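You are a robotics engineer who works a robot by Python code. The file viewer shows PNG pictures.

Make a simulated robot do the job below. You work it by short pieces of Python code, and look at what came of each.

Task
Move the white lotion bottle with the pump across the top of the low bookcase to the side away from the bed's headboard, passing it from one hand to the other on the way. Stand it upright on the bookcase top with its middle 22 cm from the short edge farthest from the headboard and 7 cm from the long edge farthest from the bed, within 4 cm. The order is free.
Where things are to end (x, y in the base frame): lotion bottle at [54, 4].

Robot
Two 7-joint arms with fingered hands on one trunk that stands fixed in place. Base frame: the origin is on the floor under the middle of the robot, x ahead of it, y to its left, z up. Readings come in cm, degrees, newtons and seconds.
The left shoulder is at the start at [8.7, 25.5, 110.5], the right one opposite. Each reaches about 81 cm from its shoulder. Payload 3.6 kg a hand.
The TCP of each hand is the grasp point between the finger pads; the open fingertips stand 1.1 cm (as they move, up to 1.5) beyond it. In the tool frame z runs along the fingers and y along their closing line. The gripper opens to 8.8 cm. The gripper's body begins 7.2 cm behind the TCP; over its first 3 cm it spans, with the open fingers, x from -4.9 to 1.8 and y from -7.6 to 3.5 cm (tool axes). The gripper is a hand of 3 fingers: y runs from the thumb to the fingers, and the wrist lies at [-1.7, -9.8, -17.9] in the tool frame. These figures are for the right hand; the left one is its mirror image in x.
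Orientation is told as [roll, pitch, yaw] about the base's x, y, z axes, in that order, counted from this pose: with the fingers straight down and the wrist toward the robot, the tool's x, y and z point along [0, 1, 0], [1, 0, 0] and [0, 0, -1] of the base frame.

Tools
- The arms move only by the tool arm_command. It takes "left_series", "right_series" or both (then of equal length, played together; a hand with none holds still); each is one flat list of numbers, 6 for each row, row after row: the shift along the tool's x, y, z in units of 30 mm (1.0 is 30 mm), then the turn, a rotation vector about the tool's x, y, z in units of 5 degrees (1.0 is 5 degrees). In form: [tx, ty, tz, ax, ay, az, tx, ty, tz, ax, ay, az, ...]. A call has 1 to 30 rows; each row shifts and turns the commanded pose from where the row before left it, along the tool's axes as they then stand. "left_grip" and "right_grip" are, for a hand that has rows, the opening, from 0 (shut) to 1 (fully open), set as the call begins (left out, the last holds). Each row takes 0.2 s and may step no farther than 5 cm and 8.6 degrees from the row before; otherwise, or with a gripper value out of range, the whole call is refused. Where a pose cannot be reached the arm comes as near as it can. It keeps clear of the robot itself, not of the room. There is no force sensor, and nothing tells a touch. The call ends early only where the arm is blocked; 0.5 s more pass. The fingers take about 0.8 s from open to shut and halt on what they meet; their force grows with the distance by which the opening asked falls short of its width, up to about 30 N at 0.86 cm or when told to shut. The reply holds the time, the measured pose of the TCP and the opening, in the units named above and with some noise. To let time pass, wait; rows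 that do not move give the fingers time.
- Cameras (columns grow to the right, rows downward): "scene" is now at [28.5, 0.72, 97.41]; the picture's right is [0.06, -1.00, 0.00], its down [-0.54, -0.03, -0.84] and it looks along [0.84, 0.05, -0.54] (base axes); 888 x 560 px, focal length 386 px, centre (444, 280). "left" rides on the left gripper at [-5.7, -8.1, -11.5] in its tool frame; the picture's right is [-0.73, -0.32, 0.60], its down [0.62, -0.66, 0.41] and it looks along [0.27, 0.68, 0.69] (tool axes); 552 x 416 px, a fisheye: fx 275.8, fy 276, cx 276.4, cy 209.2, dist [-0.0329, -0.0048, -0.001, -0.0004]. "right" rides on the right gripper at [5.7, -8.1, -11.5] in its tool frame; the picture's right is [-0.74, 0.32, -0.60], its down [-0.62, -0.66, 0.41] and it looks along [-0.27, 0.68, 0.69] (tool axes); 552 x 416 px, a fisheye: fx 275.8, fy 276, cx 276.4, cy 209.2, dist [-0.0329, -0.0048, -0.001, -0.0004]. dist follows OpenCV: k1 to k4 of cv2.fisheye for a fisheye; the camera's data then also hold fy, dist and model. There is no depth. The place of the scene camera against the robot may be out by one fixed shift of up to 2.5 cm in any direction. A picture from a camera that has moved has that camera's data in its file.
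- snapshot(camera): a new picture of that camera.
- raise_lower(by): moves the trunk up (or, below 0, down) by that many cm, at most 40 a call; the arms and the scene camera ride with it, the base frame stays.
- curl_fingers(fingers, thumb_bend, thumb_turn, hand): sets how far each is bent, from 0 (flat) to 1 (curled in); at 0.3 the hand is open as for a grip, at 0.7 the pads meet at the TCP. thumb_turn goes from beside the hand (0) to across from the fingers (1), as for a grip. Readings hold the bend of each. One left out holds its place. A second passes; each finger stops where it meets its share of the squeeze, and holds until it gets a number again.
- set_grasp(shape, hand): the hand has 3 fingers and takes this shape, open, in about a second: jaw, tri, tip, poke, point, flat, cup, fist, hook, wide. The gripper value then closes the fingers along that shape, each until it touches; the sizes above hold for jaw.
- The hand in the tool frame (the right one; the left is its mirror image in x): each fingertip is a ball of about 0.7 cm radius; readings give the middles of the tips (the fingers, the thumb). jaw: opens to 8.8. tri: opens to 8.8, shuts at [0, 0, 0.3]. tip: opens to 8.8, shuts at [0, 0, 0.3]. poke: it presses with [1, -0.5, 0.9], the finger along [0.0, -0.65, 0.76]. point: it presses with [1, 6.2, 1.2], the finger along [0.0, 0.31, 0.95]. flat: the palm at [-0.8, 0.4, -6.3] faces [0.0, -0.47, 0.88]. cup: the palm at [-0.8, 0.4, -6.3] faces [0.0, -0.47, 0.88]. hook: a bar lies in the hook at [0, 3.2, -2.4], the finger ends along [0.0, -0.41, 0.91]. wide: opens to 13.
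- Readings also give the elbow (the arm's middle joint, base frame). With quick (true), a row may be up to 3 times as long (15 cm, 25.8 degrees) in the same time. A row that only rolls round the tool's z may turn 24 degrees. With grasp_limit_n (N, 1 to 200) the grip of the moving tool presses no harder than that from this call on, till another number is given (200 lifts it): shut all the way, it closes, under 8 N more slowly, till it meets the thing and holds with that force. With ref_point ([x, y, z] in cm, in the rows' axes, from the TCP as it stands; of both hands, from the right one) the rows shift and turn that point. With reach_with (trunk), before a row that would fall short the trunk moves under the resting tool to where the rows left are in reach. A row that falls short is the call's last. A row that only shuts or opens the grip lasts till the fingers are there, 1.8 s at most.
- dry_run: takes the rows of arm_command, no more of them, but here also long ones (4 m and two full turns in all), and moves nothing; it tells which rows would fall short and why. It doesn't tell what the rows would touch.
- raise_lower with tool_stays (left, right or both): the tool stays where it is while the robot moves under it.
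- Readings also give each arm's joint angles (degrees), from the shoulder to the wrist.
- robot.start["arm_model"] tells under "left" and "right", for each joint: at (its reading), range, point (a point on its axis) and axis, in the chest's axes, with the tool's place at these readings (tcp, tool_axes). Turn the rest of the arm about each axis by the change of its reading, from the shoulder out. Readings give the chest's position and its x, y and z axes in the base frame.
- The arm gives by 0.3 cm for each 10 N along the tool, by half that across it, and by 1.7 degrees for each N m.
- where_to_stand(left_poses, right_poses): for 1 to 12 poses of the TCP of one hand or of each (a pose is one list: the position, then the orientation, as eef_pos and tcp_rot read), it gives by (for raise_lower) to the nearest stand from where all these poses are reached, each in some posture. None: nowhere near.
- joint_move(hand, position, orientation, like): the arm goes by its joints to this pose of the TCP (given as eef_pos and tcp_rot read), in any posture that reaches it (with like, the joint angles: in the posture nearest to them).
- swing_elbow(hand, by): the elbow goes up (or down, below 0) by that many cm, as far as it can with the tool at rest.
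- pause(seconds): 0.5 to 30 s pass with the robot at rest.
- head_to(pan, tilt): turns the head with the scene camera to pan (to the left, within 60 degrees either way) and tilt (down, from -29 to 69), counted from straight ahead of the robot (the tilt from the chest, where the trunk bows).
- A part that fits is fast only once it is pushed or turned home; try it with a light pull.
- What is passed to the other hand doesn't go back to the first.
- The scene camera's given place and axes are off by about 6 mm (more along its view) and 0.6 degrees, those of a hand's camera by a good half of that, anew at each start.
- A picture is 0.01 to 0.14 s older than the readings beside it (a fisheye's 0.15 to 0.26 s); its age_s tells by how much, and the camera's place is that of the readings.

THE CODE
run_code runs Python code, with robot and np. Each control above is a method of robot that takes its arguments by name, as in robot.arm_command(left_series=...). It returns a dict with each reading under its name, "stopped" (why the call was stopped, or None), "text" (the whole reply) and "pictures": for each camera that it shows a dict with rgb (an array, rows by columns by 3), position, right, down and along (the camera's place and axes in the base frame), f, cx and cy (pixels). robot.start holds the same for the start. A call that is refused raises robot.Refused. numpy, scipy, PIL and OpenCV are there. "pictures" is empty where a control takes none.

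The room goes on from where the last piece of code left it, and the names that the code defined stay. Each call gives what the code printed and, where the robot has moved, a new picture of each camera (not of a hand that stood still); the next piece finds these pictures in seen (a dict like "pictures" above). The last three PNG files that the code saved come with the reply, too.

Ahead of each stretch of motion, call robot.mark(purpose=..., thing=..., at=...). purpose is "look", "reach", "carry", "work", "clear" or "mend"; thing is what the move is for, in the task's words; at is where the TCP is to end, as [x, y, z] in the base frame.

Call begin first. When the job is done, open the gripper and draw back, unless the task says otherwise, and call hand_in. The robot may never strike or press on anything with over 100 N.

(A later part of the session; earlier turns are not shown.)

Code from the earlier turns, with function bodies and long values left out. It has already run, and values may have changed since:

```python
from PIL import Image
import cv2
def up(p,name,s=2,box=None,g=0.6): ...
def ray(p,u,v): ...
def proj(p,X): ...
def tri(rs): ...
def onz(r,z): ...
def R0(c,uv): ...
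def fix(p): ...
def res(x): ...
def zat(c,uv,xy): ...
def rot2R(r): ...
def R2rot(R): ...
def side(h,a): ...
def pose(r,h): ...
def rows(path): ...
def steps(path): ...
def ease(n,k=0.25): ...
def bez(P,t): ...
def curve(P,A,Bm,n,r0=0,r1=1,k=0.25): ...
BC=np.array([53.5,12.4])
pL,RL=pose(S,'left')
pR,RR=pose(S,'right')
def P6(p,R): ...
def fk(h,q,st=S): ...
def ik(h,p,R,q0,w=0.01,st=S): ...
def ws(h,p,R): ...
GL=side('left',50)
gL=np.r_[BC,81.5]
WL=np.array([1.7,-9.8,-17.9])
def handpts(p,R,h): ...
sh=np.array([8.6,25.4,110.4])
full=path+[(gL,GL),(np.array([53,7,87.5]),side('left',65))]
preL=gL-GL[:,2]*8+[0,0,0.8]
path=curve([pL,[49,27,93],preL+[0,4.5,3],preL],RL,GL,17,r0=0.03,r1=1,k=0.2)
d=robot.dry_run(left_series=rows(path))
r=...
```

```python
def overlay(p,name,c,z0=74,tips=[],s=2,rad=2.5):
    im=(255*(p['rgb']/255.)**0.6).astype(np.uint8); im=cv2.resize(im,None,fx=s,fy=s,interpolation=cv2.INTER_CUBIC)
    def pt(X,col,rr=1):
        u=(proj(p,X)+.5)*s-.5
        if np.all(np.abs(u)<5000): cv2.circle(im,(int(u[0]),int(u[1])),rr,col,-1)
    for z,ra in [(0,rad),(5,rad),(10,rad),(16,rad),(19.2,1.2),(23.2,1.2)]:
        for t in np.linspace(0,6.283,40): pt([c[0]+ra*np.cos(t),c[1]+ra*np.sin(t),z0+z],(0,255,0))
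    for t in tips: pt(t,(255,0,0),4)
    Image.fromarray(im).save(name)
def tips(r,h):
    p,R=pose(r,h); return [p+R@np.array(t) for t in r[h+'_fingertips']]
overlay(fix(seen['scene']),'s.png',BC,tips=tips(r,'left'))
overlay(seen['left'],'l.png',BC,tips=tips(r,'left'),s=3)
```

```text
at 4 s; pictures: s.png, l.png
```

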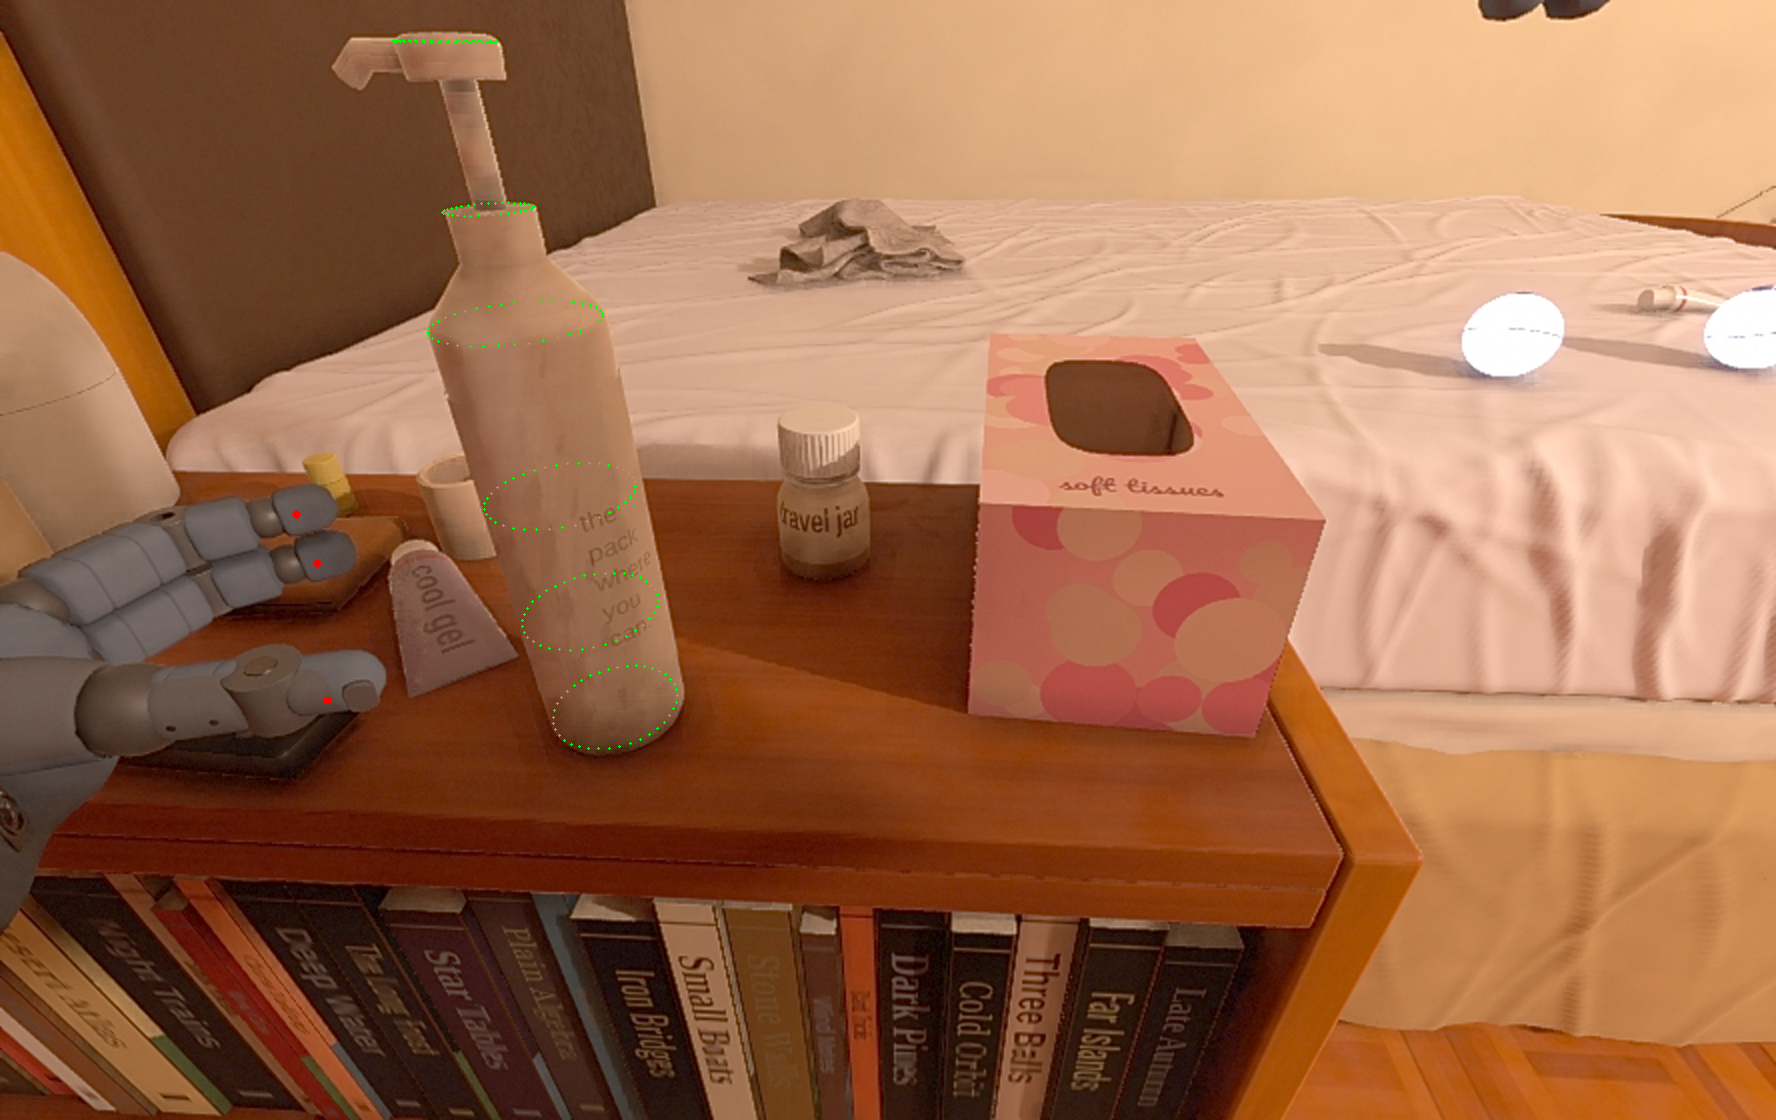

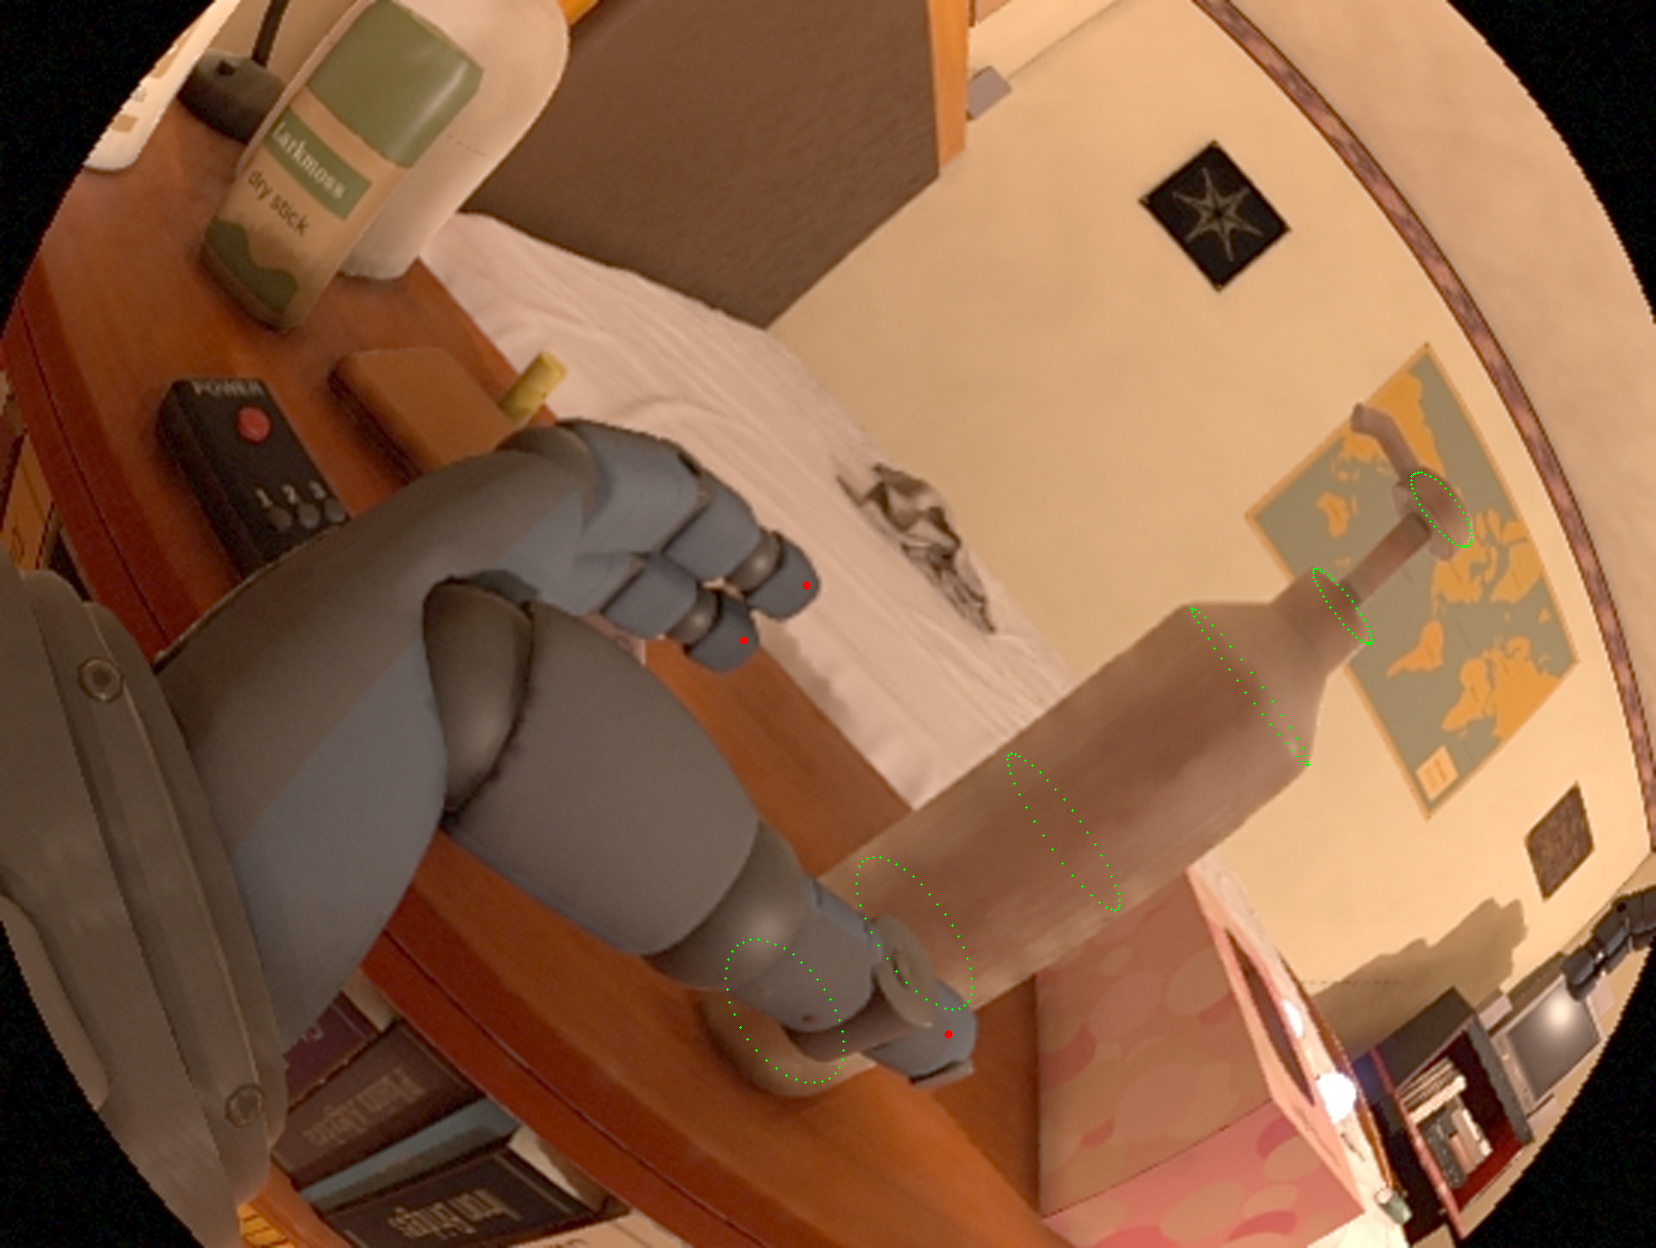

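```python
BC=np.array([53.4,12.6])
gL=np.r_[BC,81.4]+GL[:,2]*0.3
p,R=pose(r,'left')
path=curve([p,gL],R,GL,6,k=0.35)
print(steps(path))
r=robot.arm_command(left_series=rows(path),left_grip=1.0);print(r['left_eef_pos'],r['left_tcp_rot'],r['stopped'])
if r['stopped'] is None and np.linalg.norm(np.array(r['left_eef_pos'])-gL)<0.7:
    r=robot.arm_command(left_series=[0]*6,left_grip=0.0,grasp_limit_n=22)
print(r['text'])
```

```text
(np.float64(1.9158533551299377), np.float64(0.07345998150185114))
[53.61, 12.28, 81.34] [-90.3, 0.0, 40.2] None
time_s: 8.9
left_eef_pos: [53.61, 12.26, 81.34]
left_tcp_rot: [-90.5, 0.0, 40.1]
left_gripper_width: 4.04
left_shape: jaw
left_bend: [0.54, 0.5, 0.99]
left_fingertips: [[-0.97, 2.48, 0.28], [0.96, 2.44, 0.29], [-0.04, -3.41, 0.16]]
left_joint angles: [0.5, 3.7, -13.9, 106.5, -14.3, -6.2, 105.7]
left_elbow: [6.24, 26.7, 79.46]
right_eef_pos: [53.92, -18.87, 98.58]
right_tcp_rot: [0.0, 0.0, 0.0]
right_gripper_width: 8.78
right_shape: jaw
right_bend: [0.3, 0.3, 0.97]
right_fingertips: [[0.96, 5.12, 0.29], [-1.0, 5.06, 0.3], [0.01, -5.03, 0.09]]
right_joint angles: [64.9, 26.6, -32.0, 117.7, 35.3, -115.3, 43.9]
right_elbow: [33.32, -37.87, 96.04]
left joints allow a turn about the tool's z of: [300.0, -160.0]
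trunk travel left (down, up): [-25.0, 50.7]
chest position: [7.02, 0.0, 110.76]
chest axes: [[0.9843, 0.0, -0.1763], [0.0, 1.0, 0.0004], [0.1763, -0.0003, 0.9843]]
head pan, tilt: [3.5, 32.5]
at 9 s; pictures: scene, left
```

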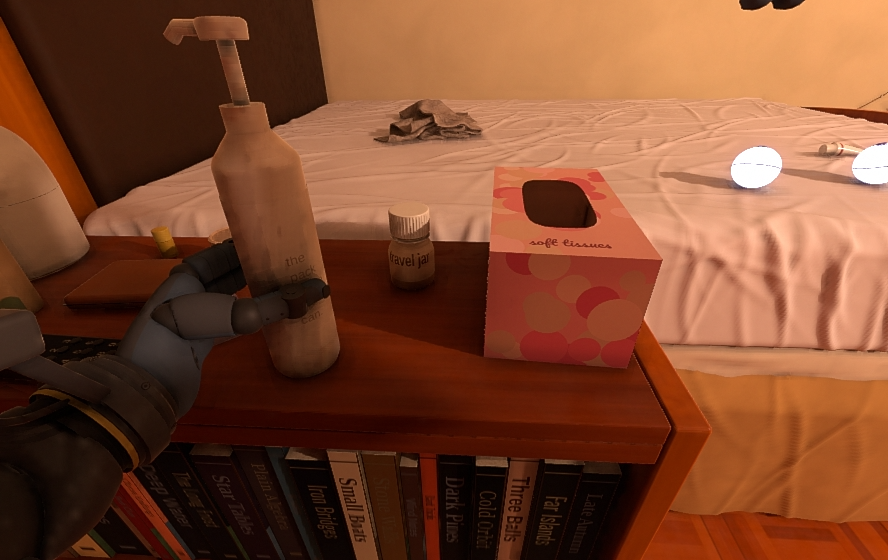

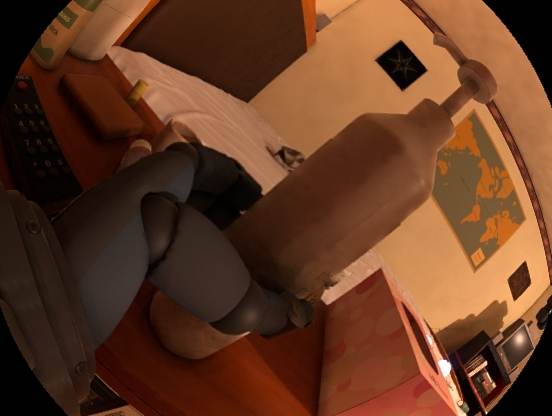

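```python
overlay(seen['left'],'l.png',BC,tips=tips(r,'left'),s=3)
pL,RL=pose(r,'left');pR,RR=pose(r,'right')
HL=side('left',62); hL=np.array([53.3,8.0,87.4])
HR=side('right',62); hR=hL+[0,0,6.2]
preR=hR-HR[:,2]*9.5
n=17
pl=curve([pL,pL+[0,0,4],hL+[0,3,0],hL],RL,HL,11,r0=0.25,r1=1,k=0.35); pl+= [pl[-1]]*(n-11)
pr=curve([pR,[53,-16,97],preR-HR[:,2]*5+[1,0,0.5],preR],RR,HR,n,r0=0,r1=0.95,k=0.2)
print(steps(pl),steps(pr))
for (p,R),(q,Q) in zip(pr,pl):
    H=handpts(p,R,'right'); HLp=handpts(q,Q,'left')
    print(p,'bottle',round(np.linalg.norm(H[:,:2]-q[:2],axis=1).min(),1),'hands',round(np.linalg.norm(H[:,None]-HLp[None],axis=2).min(),1),'low',H[:,2].min().round(1))
print(robot.dry_run(left_series=rows(pl+[pl[-1]]),right_series=rows(pr+[(hR,HR)]))['text'])
```

```text
(np.float64(1.1724739826309722), np.float64(2.034232459004371)) (np.float64(1.7083085546124384), np.float64(6.897469555573209))
[ 53.92 -18.87  98.58] bottle 26.6 hands 31.4 low 97.6
[ 53.87 -18.71  98.5 ] bottle 26.7 hands 31.0 low 97.5
[ 53.73 -18.32  98.31] bottle 27.0 hands 30.0 low 97.3
[ 53.44 -17.59  97.99] bottle 27.2 hands 28.4 low 97.0
[ 53.02 -16.53  97.6 ] bottle 27.2 hands 26.3 low 96.5
[ 52.52 -15.31  97.18] bottle 26.6 hands 24.1 low 96.0
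[ 51.97 -13.96  96.75] bottle 24.7 hands 21.8 low 95.5
[ 51.39 -12.51  96.32] bottle 22.5 hands 19.4 low 95.1
[ 50.81 -10.99  95.89] bottle 20.2 hands 17.0 low 94.7
[50.26 -9.42 95.48] bottle 18.1 hands 14.7 low 94.4
[49.74 -7.86 95.09] bottle 16.3 hands 12.8 low 94.1
[49.3  -6.31 94.72] bottle 14.8 hands 11.3 low 92.8
[48.95 -4.82 94.39] bottle 13.7 hands 10.1 low 91.6
[48.72 -3.42 94.1 ] bottle 12.7 hands 9.2 low 90.5
[48.63 -2.14 93.86] bottle 11.8 hands 8.5 low 89.5
[48.68 -1.18 93.7 ] bottle 11.0 hands 8.1 low 88.9
[48.78 -0.62 93.63] bottle 10.5 hands 7.9 low 88.7
[48.84 -0.39 93.6 ] bottle 10.3 hands 7.8 low 88.7
every row is in reach
left fingertips at the last pose, as now bent (base frame): [[55.7, 9.0, 88.4], [55.7, 9.0, 86.4], [50.4, 6.3, 87.4]]
right fingertips at the last pose, as now bent (base frame): [[57.9, 5.9, 94.7], [57.9, 5.9, 92.7], [48.8, 10.5, 93.7]]
at 9 s; pictures: scene, l.png
```

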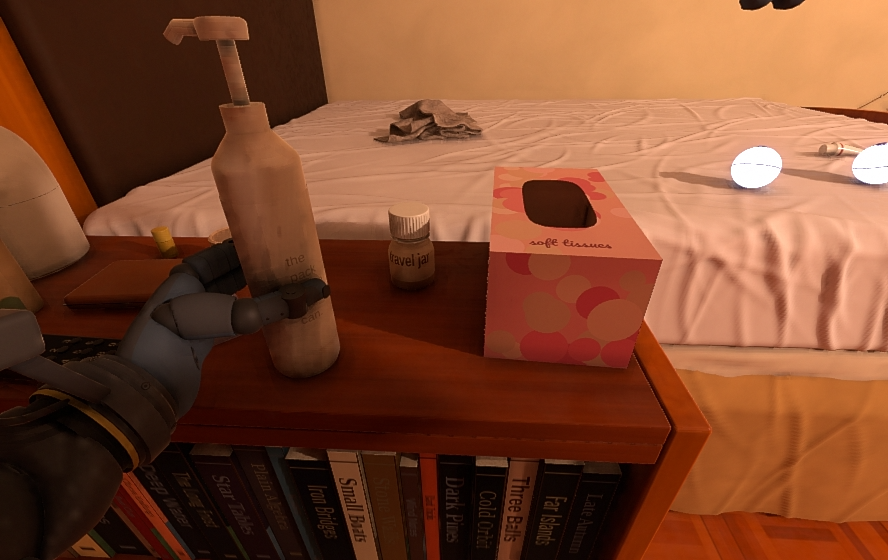

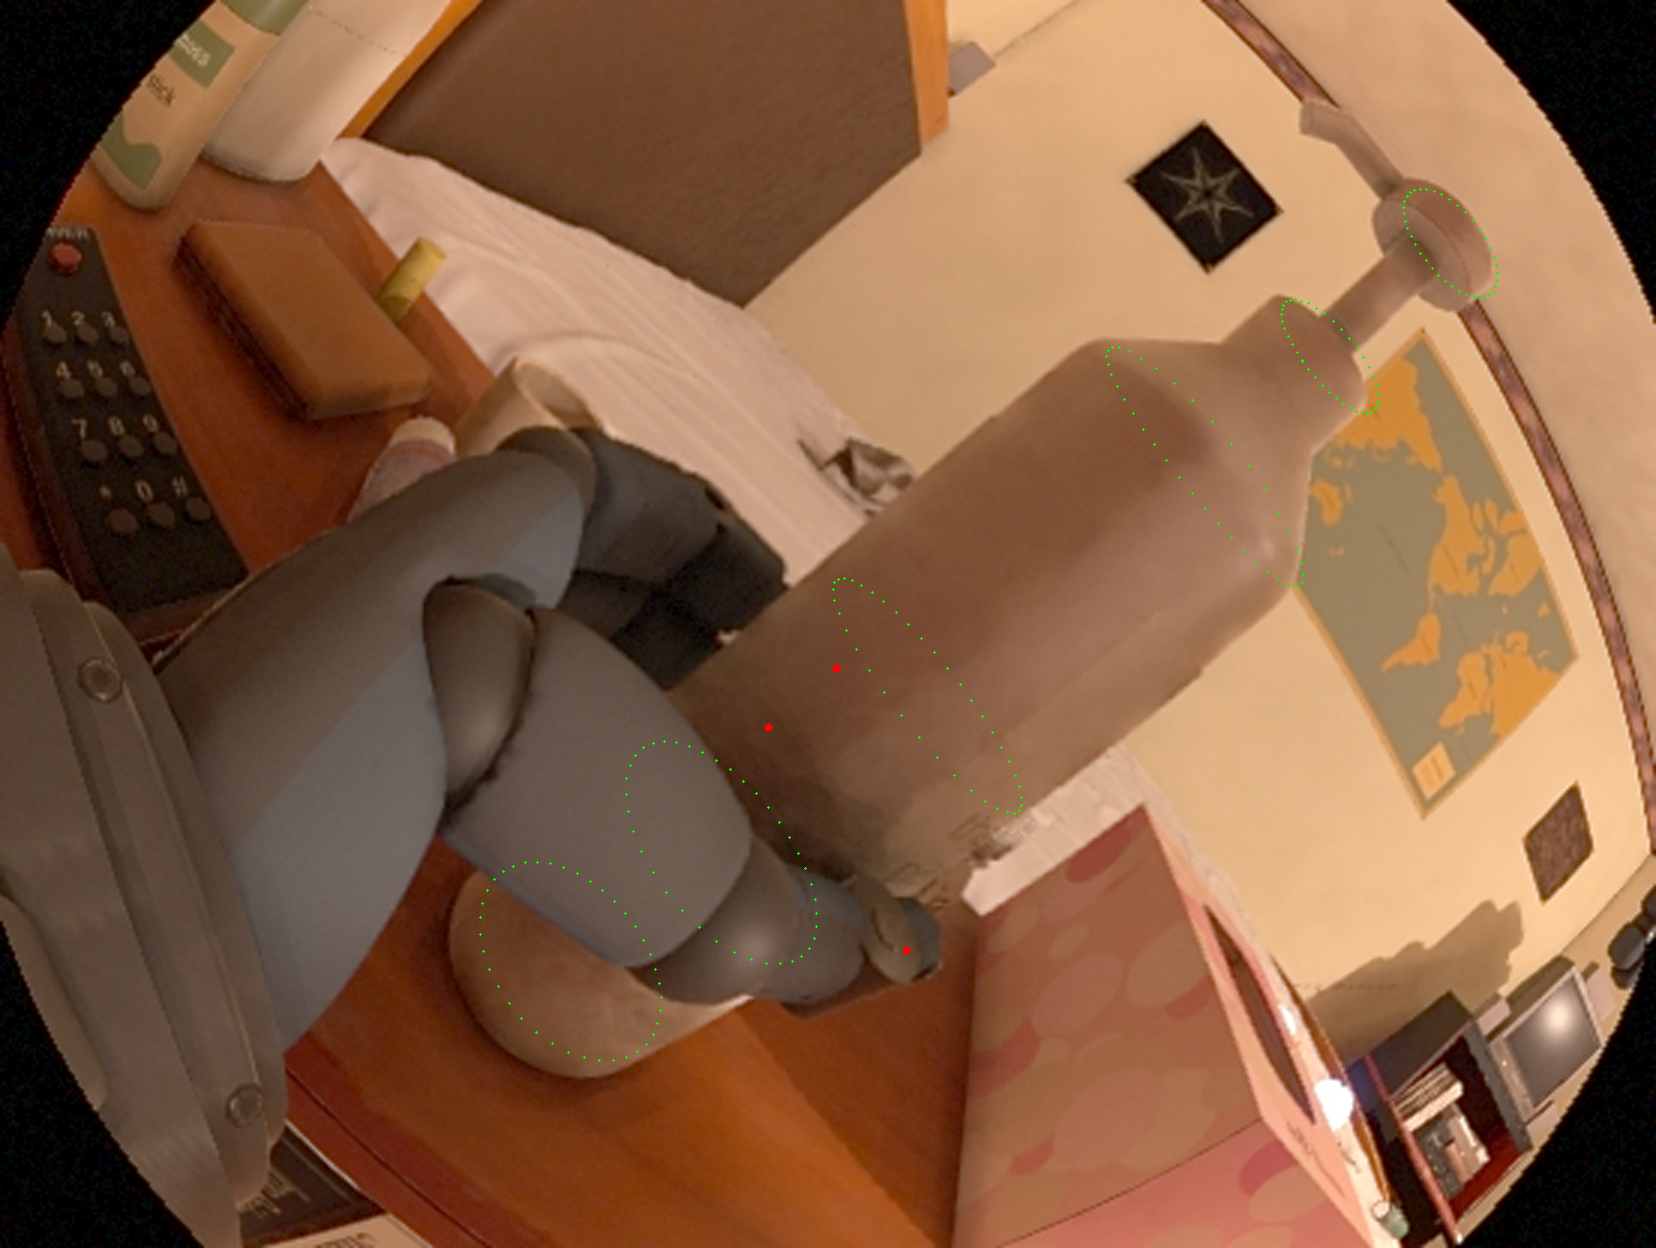

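```python
Lgrasp=pose(r,'left'); Lpic=seen['left']
robot.mark(purpose='carry',thing='lotion bottle',at=[float(x) for x in hL])
r=robot.arm_command(left_series=rows(pl),right_series=rows(pr),right_grip=1.0);print(r['text'])
```

```text
time_s: 13.2
left_eef_pos: [53.49, 8.09, 87.45]
left_tcp_rot: [-89.7, 0.1, 27.9]
left_gripper_width: 4.05
left_shape: jaw
left_bend: [0.54, 0.5, 0.99]
left_fingertips: [[-0.97, 2.48, 0.28], [0.96, 2.44, 0.29], [-0.07, -3.47, 0.18]]
left_joint angles: [10.9, 17.7, -26.4, 114.7, -7.1, -18.3, 112.8]
left_elbow: [11.58, 33.85, 80.78]
right_eef_pos: [48.79, -0.37, 93.87]
right_tcp_rot: [89.5, 0.2, -28.1]
right_gripper_width: 8.78
right_shape: jaw
right_bend: [0.3, 0.3, 0.97]
right_fingertips: [[0.96, 5.12, 0.29], [-1.0, 5.06, 0.3], [0.01, -5.03, 0.09]]
right_joint angles: [9.1, 5.2, -33.7, 126.6, -15.8, -34.8, 106.8]
right_elbow: [10.5, -26.51, 79.36]
left joints allow a turn about the tool's z of: [320.0, -140.0]
right joints allow a turn about the tool's z of: [30.0, -300.0]
trunk travel left (down, up): [-25.0, 50.7]
chest position: [7.0, 0.07, 110.72]
chest axes: [[0.9843, 0.0, -0.1763], [0.0, 1.0, -0.0003], [0.1763, 0.0003, 0.9843]]
head pan, tilt: [3.5, 32.5]
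at 13 s; pictures: scene, right, left
```

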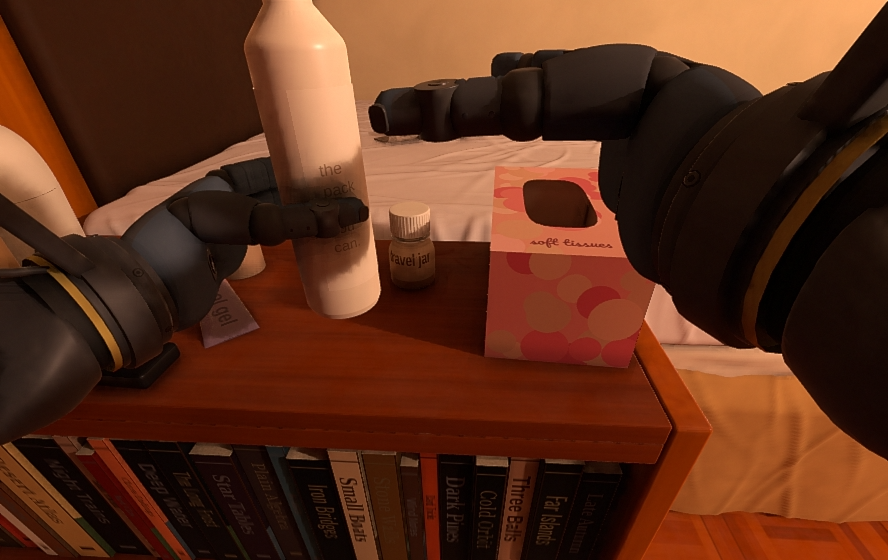

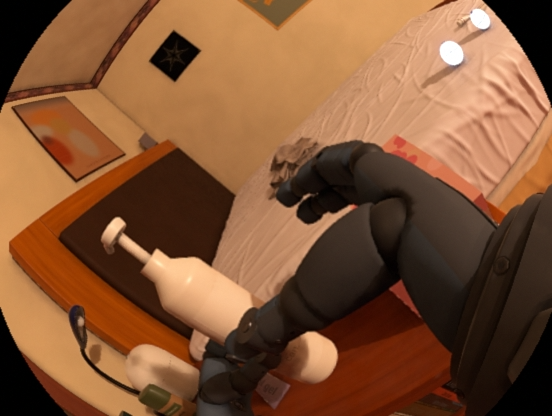

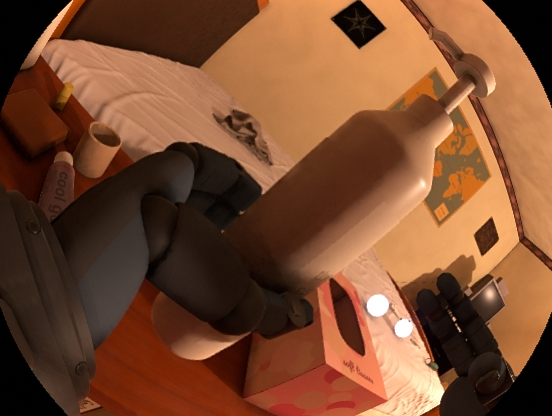

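```python
p,R=pose(r,'left')
T=lambda X: p+R@Lgrasp[1].T@(np.array(X)-Lgrasp[0])
b0=T([53.35,12.65,74]);b1=T([53.35,12.65,90]);print(b0,b1)
tp=tips(r,'left')+tips(r,'right')
overlay(fix(seen['scene']),'s.png',b1[:2],z0=b0[2],tips=tp)
overlay(seen['right'],'r.png',b1[:2],z0=b0[2],tips=tp,s=3)
overlay(seen['left'],'l.png',b1[:2],z0=b0[2],tips=tp,s=3)
```

```text
[53.26  8.61 80.12] [53.39  8.43 96.12]
at 13 s; pictures: s.png, r.png, l.png
```

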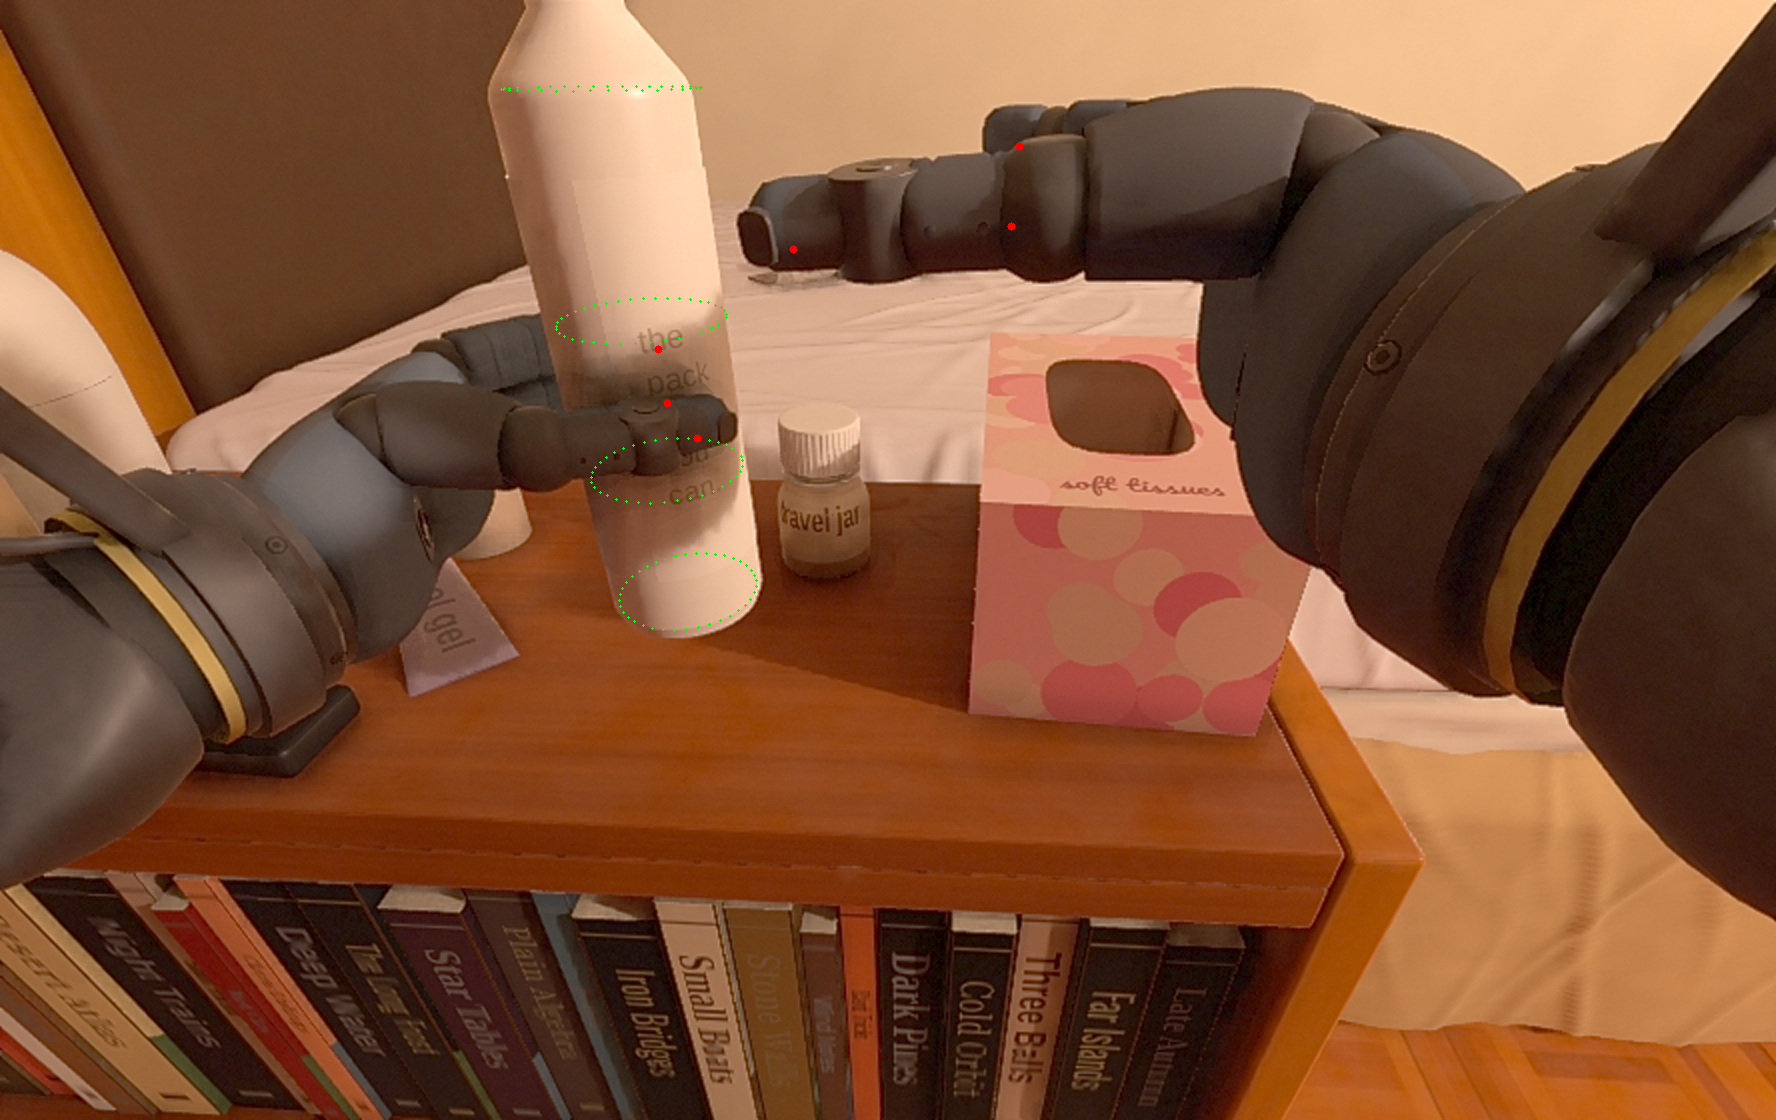

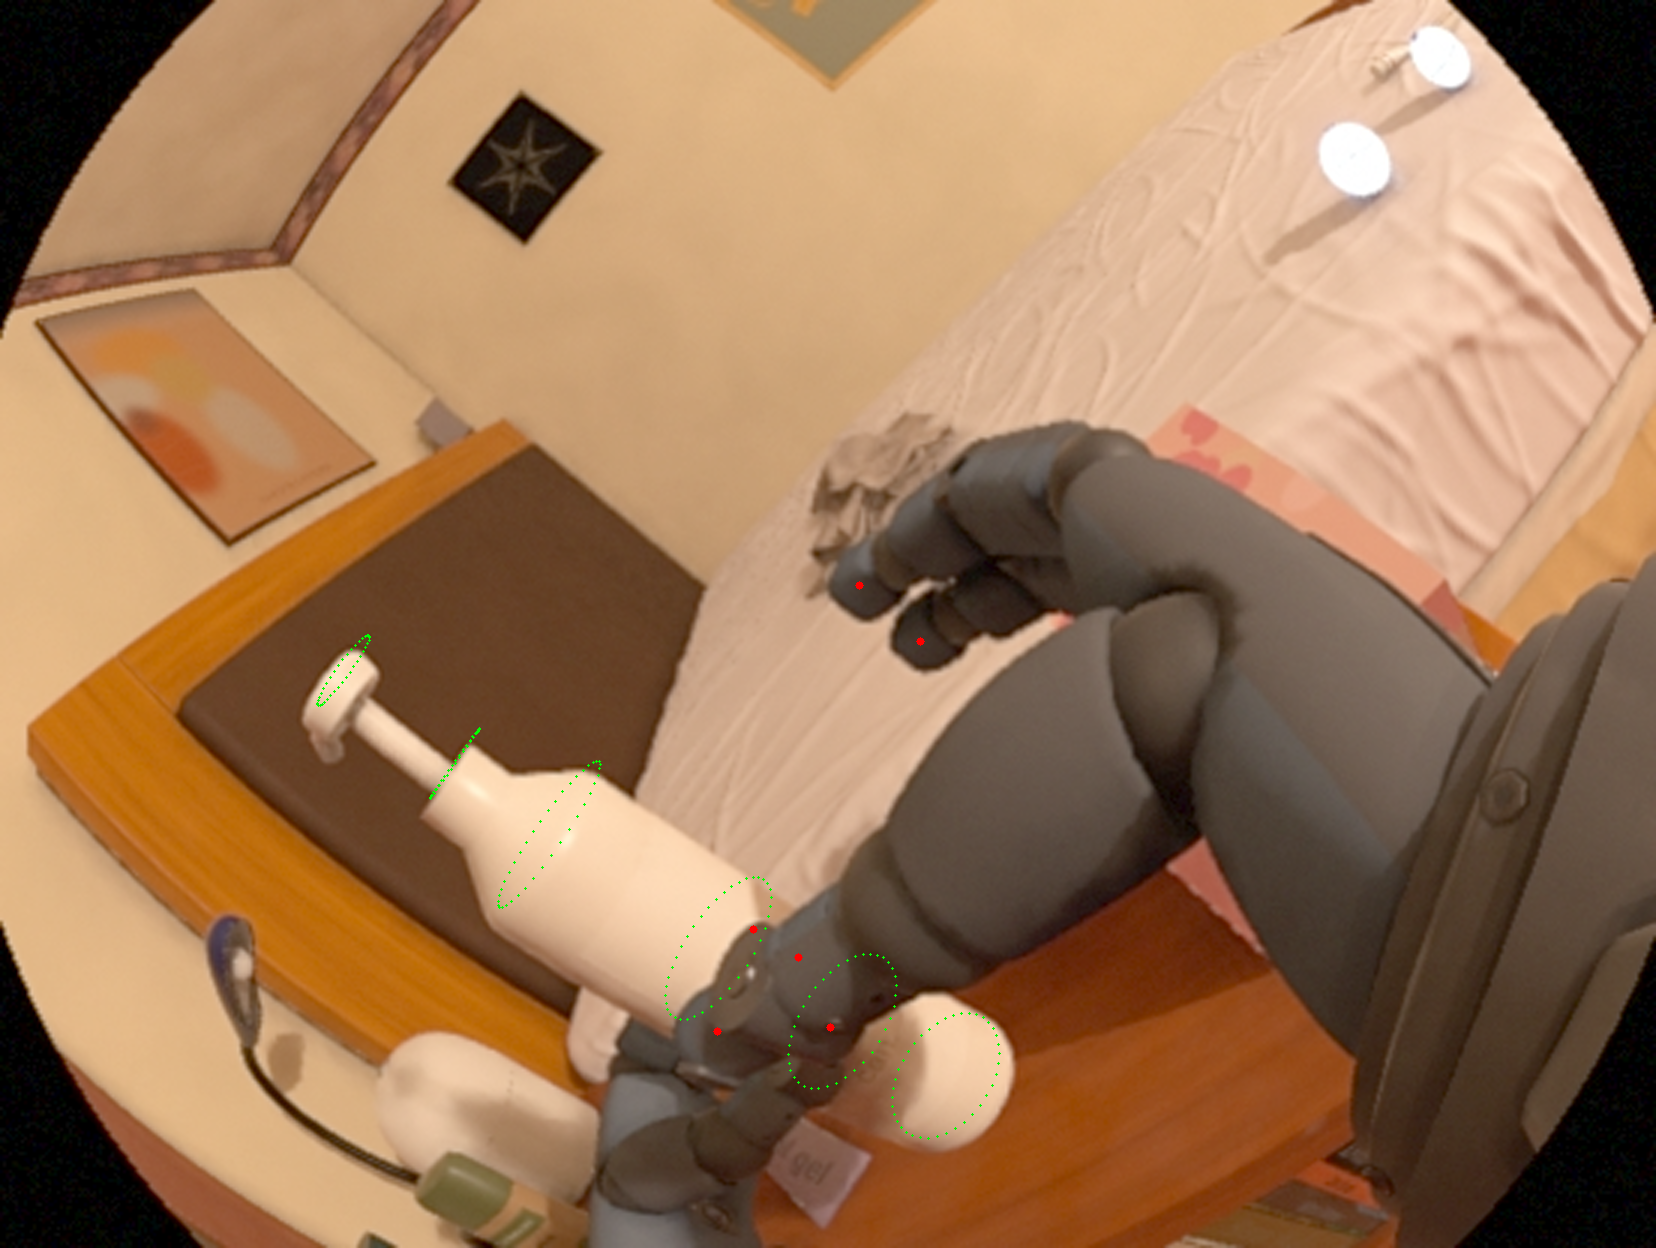

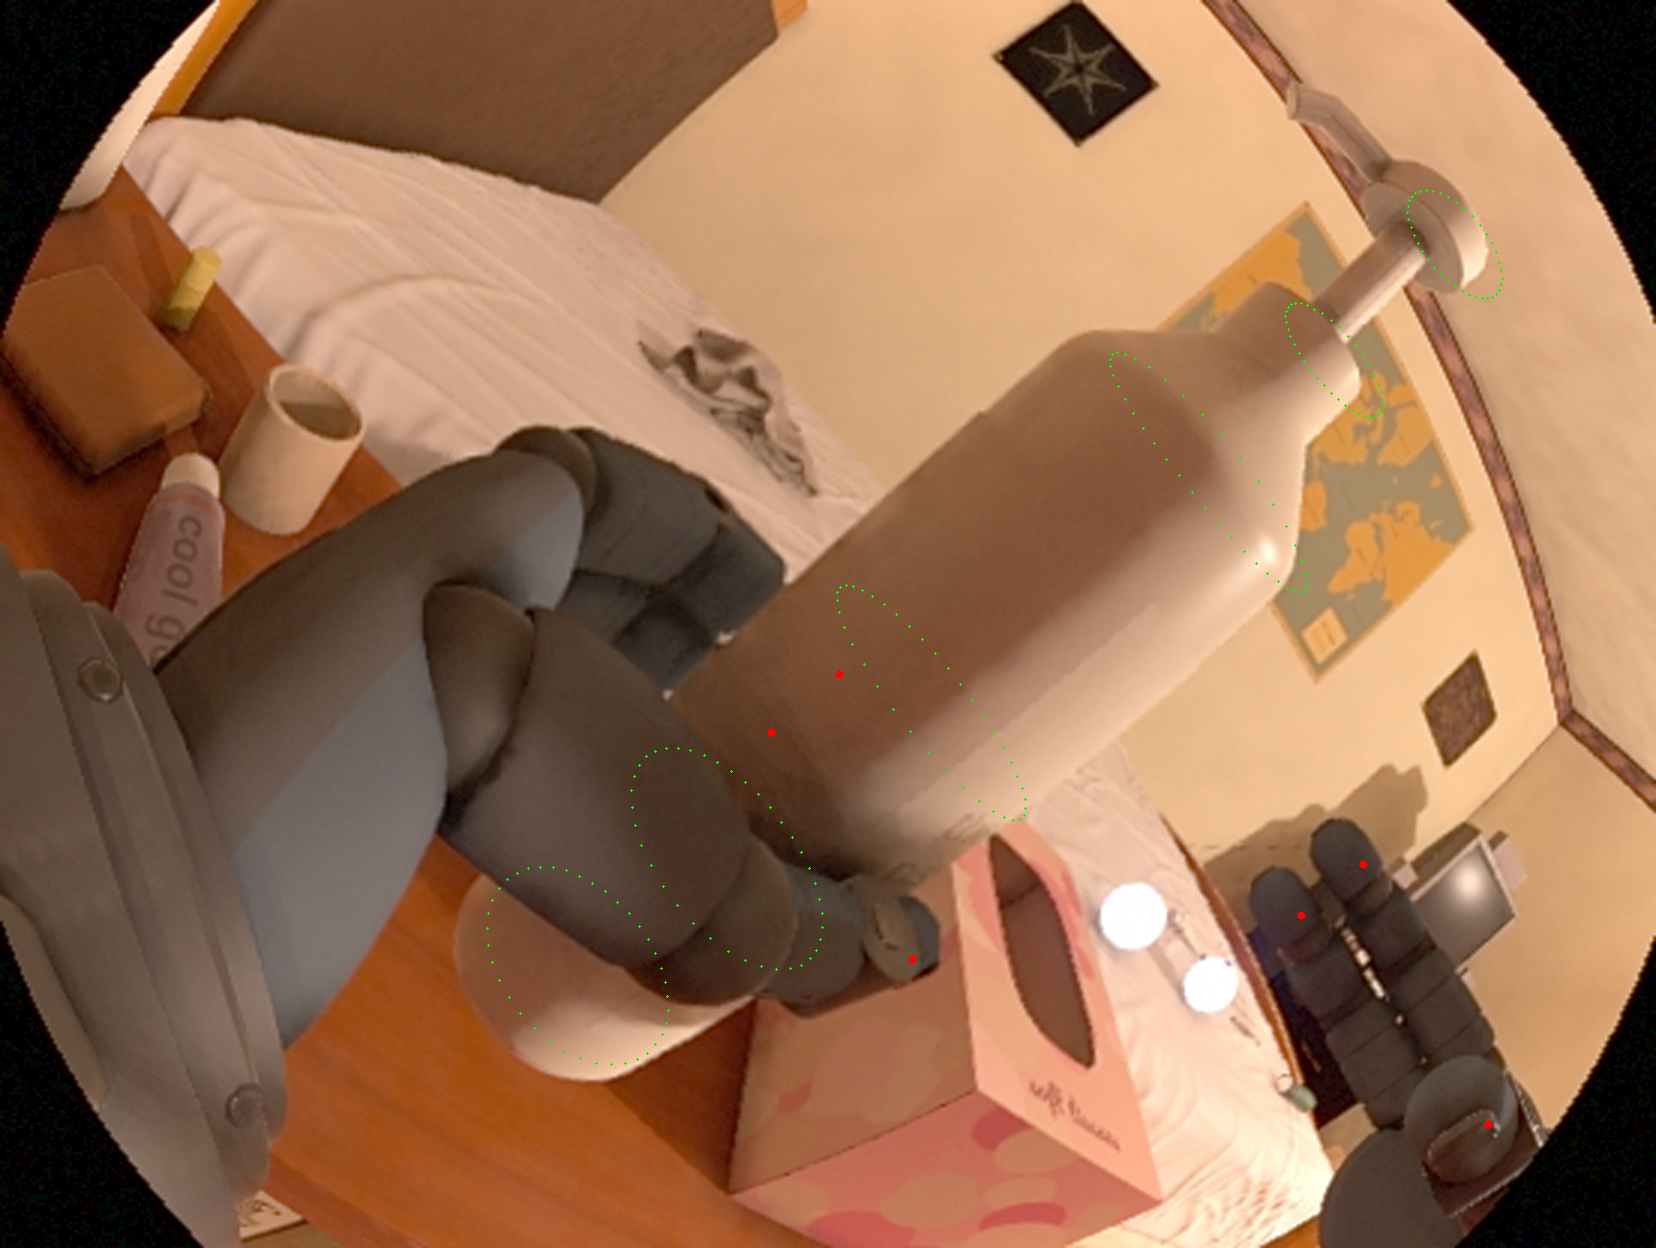

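```python
Lhand=pose(r,'left')
hR=np.array([53.0,8.6,93.6])+HR[:,2]*0.2
p,R=pose(r,'right')
path=curve([p,hR],R,HR,7,k=0.35)
d=robot.dry_run(right_series=rows(path));print(d['text'])
if 'every row' in d['text']:
    robot.mark(purpose='reach',thing='lotion bottle',at=[float(x) for x in hR])
    r=robot.arm_command(right_series=rows(path),right_grip=1.0);print(r['right_eef_pos'],r['right_tcp_rot'],r['stopped'])
    if r['stopped'] is None and np.linalg.norm(np.array(r['right_eef_pos'])-hR)<0.7:
        r=robot.arm_command(right_series=[0]*6,right_grip=0.0,grasp_limit_n=22)
    print(r['text'])
```

```text
every row is in reach
right fingertips at the last pose, as now bent (base frame): [[57.7, 6.7, 94.6], [57.7, 6.7, 92.6], [48.6, 11.3, 93.5]]
[53.14, 8.83, 93.33] [90.2, 0.1, -28.1] None
time_s: 17.1
left_eef_pos: [53.49, 8.11, 87.44]
left_tcp_rot: [-89.7, 0.1, 27.9]
left_gripper_width: 4.05
left_shape: jaw
left_bend: [0.54, 0.5, 1.0]
left_fingertips: [[-0.97, 2.42, 0.27], [0.96, 2.44, 0.29], [-0.02, -3.34, 0.16]]
left_joint angles: [10.8, 17.7, -26.4, 114.7, -7.1, -18.2, 112.8]
left_elbow: [11.58, 33.85, 80.78]
right_eef_pos: [53.12, 8.83, 93.31]
right_tcp_rot: [90.5, -0.3, -28.1]
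right_gripper_width: 4.44
right_shape: jaw
right_bend: [0.51, 0.48, 0.99]
right_fingertips: [[0.99, 2.71, 0.33], [-0.95, 2.81, 0.24], [-0.03, -3.14, 0.3]]
right_joint angles: [20.6, -4.9, -42.1, 107.4, -32.8, -33.3, 121.7]
right_elbow: [16.44, -20.79, 80.62]
right joints allow a turn about the tool's z of: [10.0, -10.0]
trunk travel left (down, up): [-25.0, 50.7]
chest position: [7.04, 0.07, 110.82]
chest axes: [[0.9843, -0.0001, -0.1763], [0.0, 1.0, -0.0006], [0.1763, 0.0006, 0.9843]]
head pan, tilt: [3.5, 32.5]
at 17 s; pictures: scene, right
```

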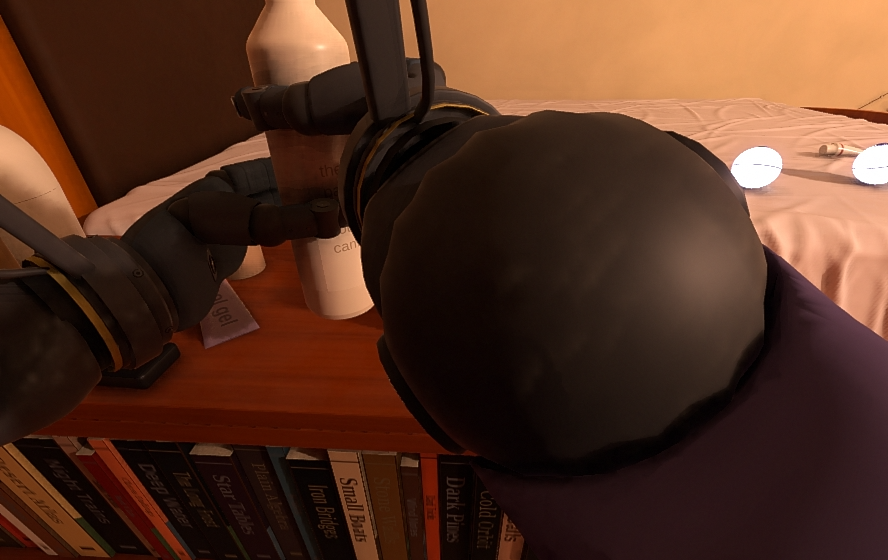

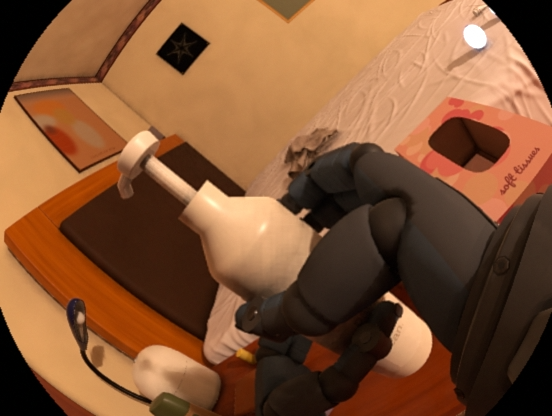

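```python
Rgrasp=pose(r,'right'); Rpic=seen['right']
p,R=pose(r,'left')
endL=p-R[:,2]*15+[-1,0,0]
path=curve([p,p-R[:,2]*9,endL],R,R,8,k=0.35)
d=robot.dry_run(left_series=rows(path));print(d['text'],endL)
if 'every row' in d['text']:
    robot.mark(purpose='clear',thing='lotion bottle',at=[float(x) for x in endL])
    r=robot.arm_command(left_series=[0]*6,left_grip=0.88);print(r['left_gripper_width'],r['left_fingertips'],r['right_gripper_width'],r['stopped'])
    if r['left_gripper_width']>7 and r['right_gripper_width']>3.5:
        r=robot.arm_command(left_series=rows(path))
    print(r['text'])
```

```text
every row is in reach
left fingertips at the last pose, as now bent (base frame): [[47.6, 22.2, 88.4], [47.6, 22.2, 86.4], [42.4, 19.6, 87.4]] [45.47 21.37 87.52]
7.79 [[-1.08, 4.63, 0.35], [1.01, 4.61, 0.4], [-0.13, -4.67, 0.19]] 4.1 None
time_s: 20.7
left_eef_pos: [45.33, 21.45, 87.48]
left_tcp_rot: [-89.7, 0.2, 27.9]
left_gripper_width: 7.78
left_shape: jaw
left_bend: [0.35, 0.35, 0.97]
left_fingertips: [[-1.08, 4.63, 0.35], [1.01, 4.61, 0.4], [-0.13, -4.67, 0.19]]
left_joint angles: [-12.7, 38.1, -7.8, 126.9, 3.2, -4.7, 117.5]
left_elbow: [1.85, 44.46, 86.69]
right_eef_pos: [53.05, 8.95, 93.29]
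right_tcp_rot: [90.5, -0.3, -28.1]
right_gripper_width: 4.1
right_shape: jaw
right_bend: [0.51, 0.53, 1.0]
right_fingertips: [[0.99, 2.71, 0.33], [-0.95, 2.81, 0.24], [0.02, -3.19, 0.19]]
right_joint angles: [20.5, -4.9, -42.1, 107.3, -32.8, -33.2, 121.7]
right_elbow: [16.1, -21.02, 80.41]
left joints allow a turn about the tool's z of: [360.0, -190.0]
trunk travel left (down, up): [-25.0, 50.7]
chest position: [7.01, 0.14, 110.83]
chest axes: [[0.9844, -0.0001, -0.176], [0.0, 1.0, -0.001], [0.176, 0.001, 0.9844]]
head pan, tilt: [3.5, 32.5]
at 21 s; pictures: scene, right, left
```

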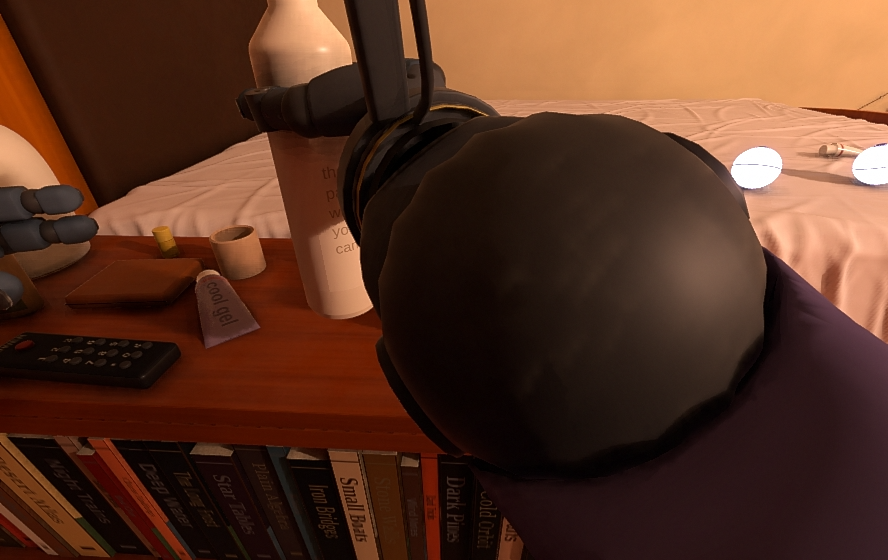

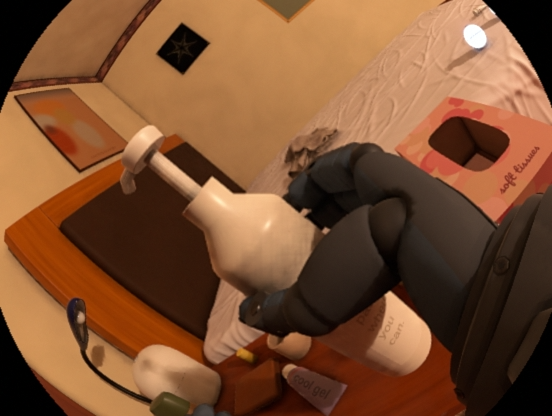

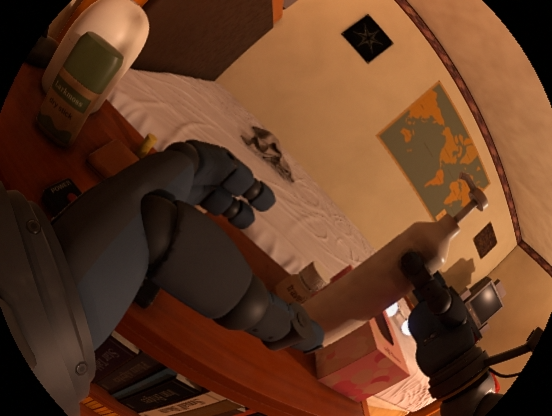

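```python
tp=tips(r,'left')+tips(r,'right')
overlay(fix(seen['scene']),'s.png',[53.1,8.55],z0=80.1,tips=tp,rad=2.6)
overlay(seen['right'],'r.png',[53.1,8.55],z0=80.1,tips=tp,s=3,rad=2.6)
overlay(seen['left'],'l.png',[53.1,8.55],z0=80.1,tips=tp,s=3,rad=2.6)
```

```text
at 21 s; pictures: s.png, r.png, l.png
```

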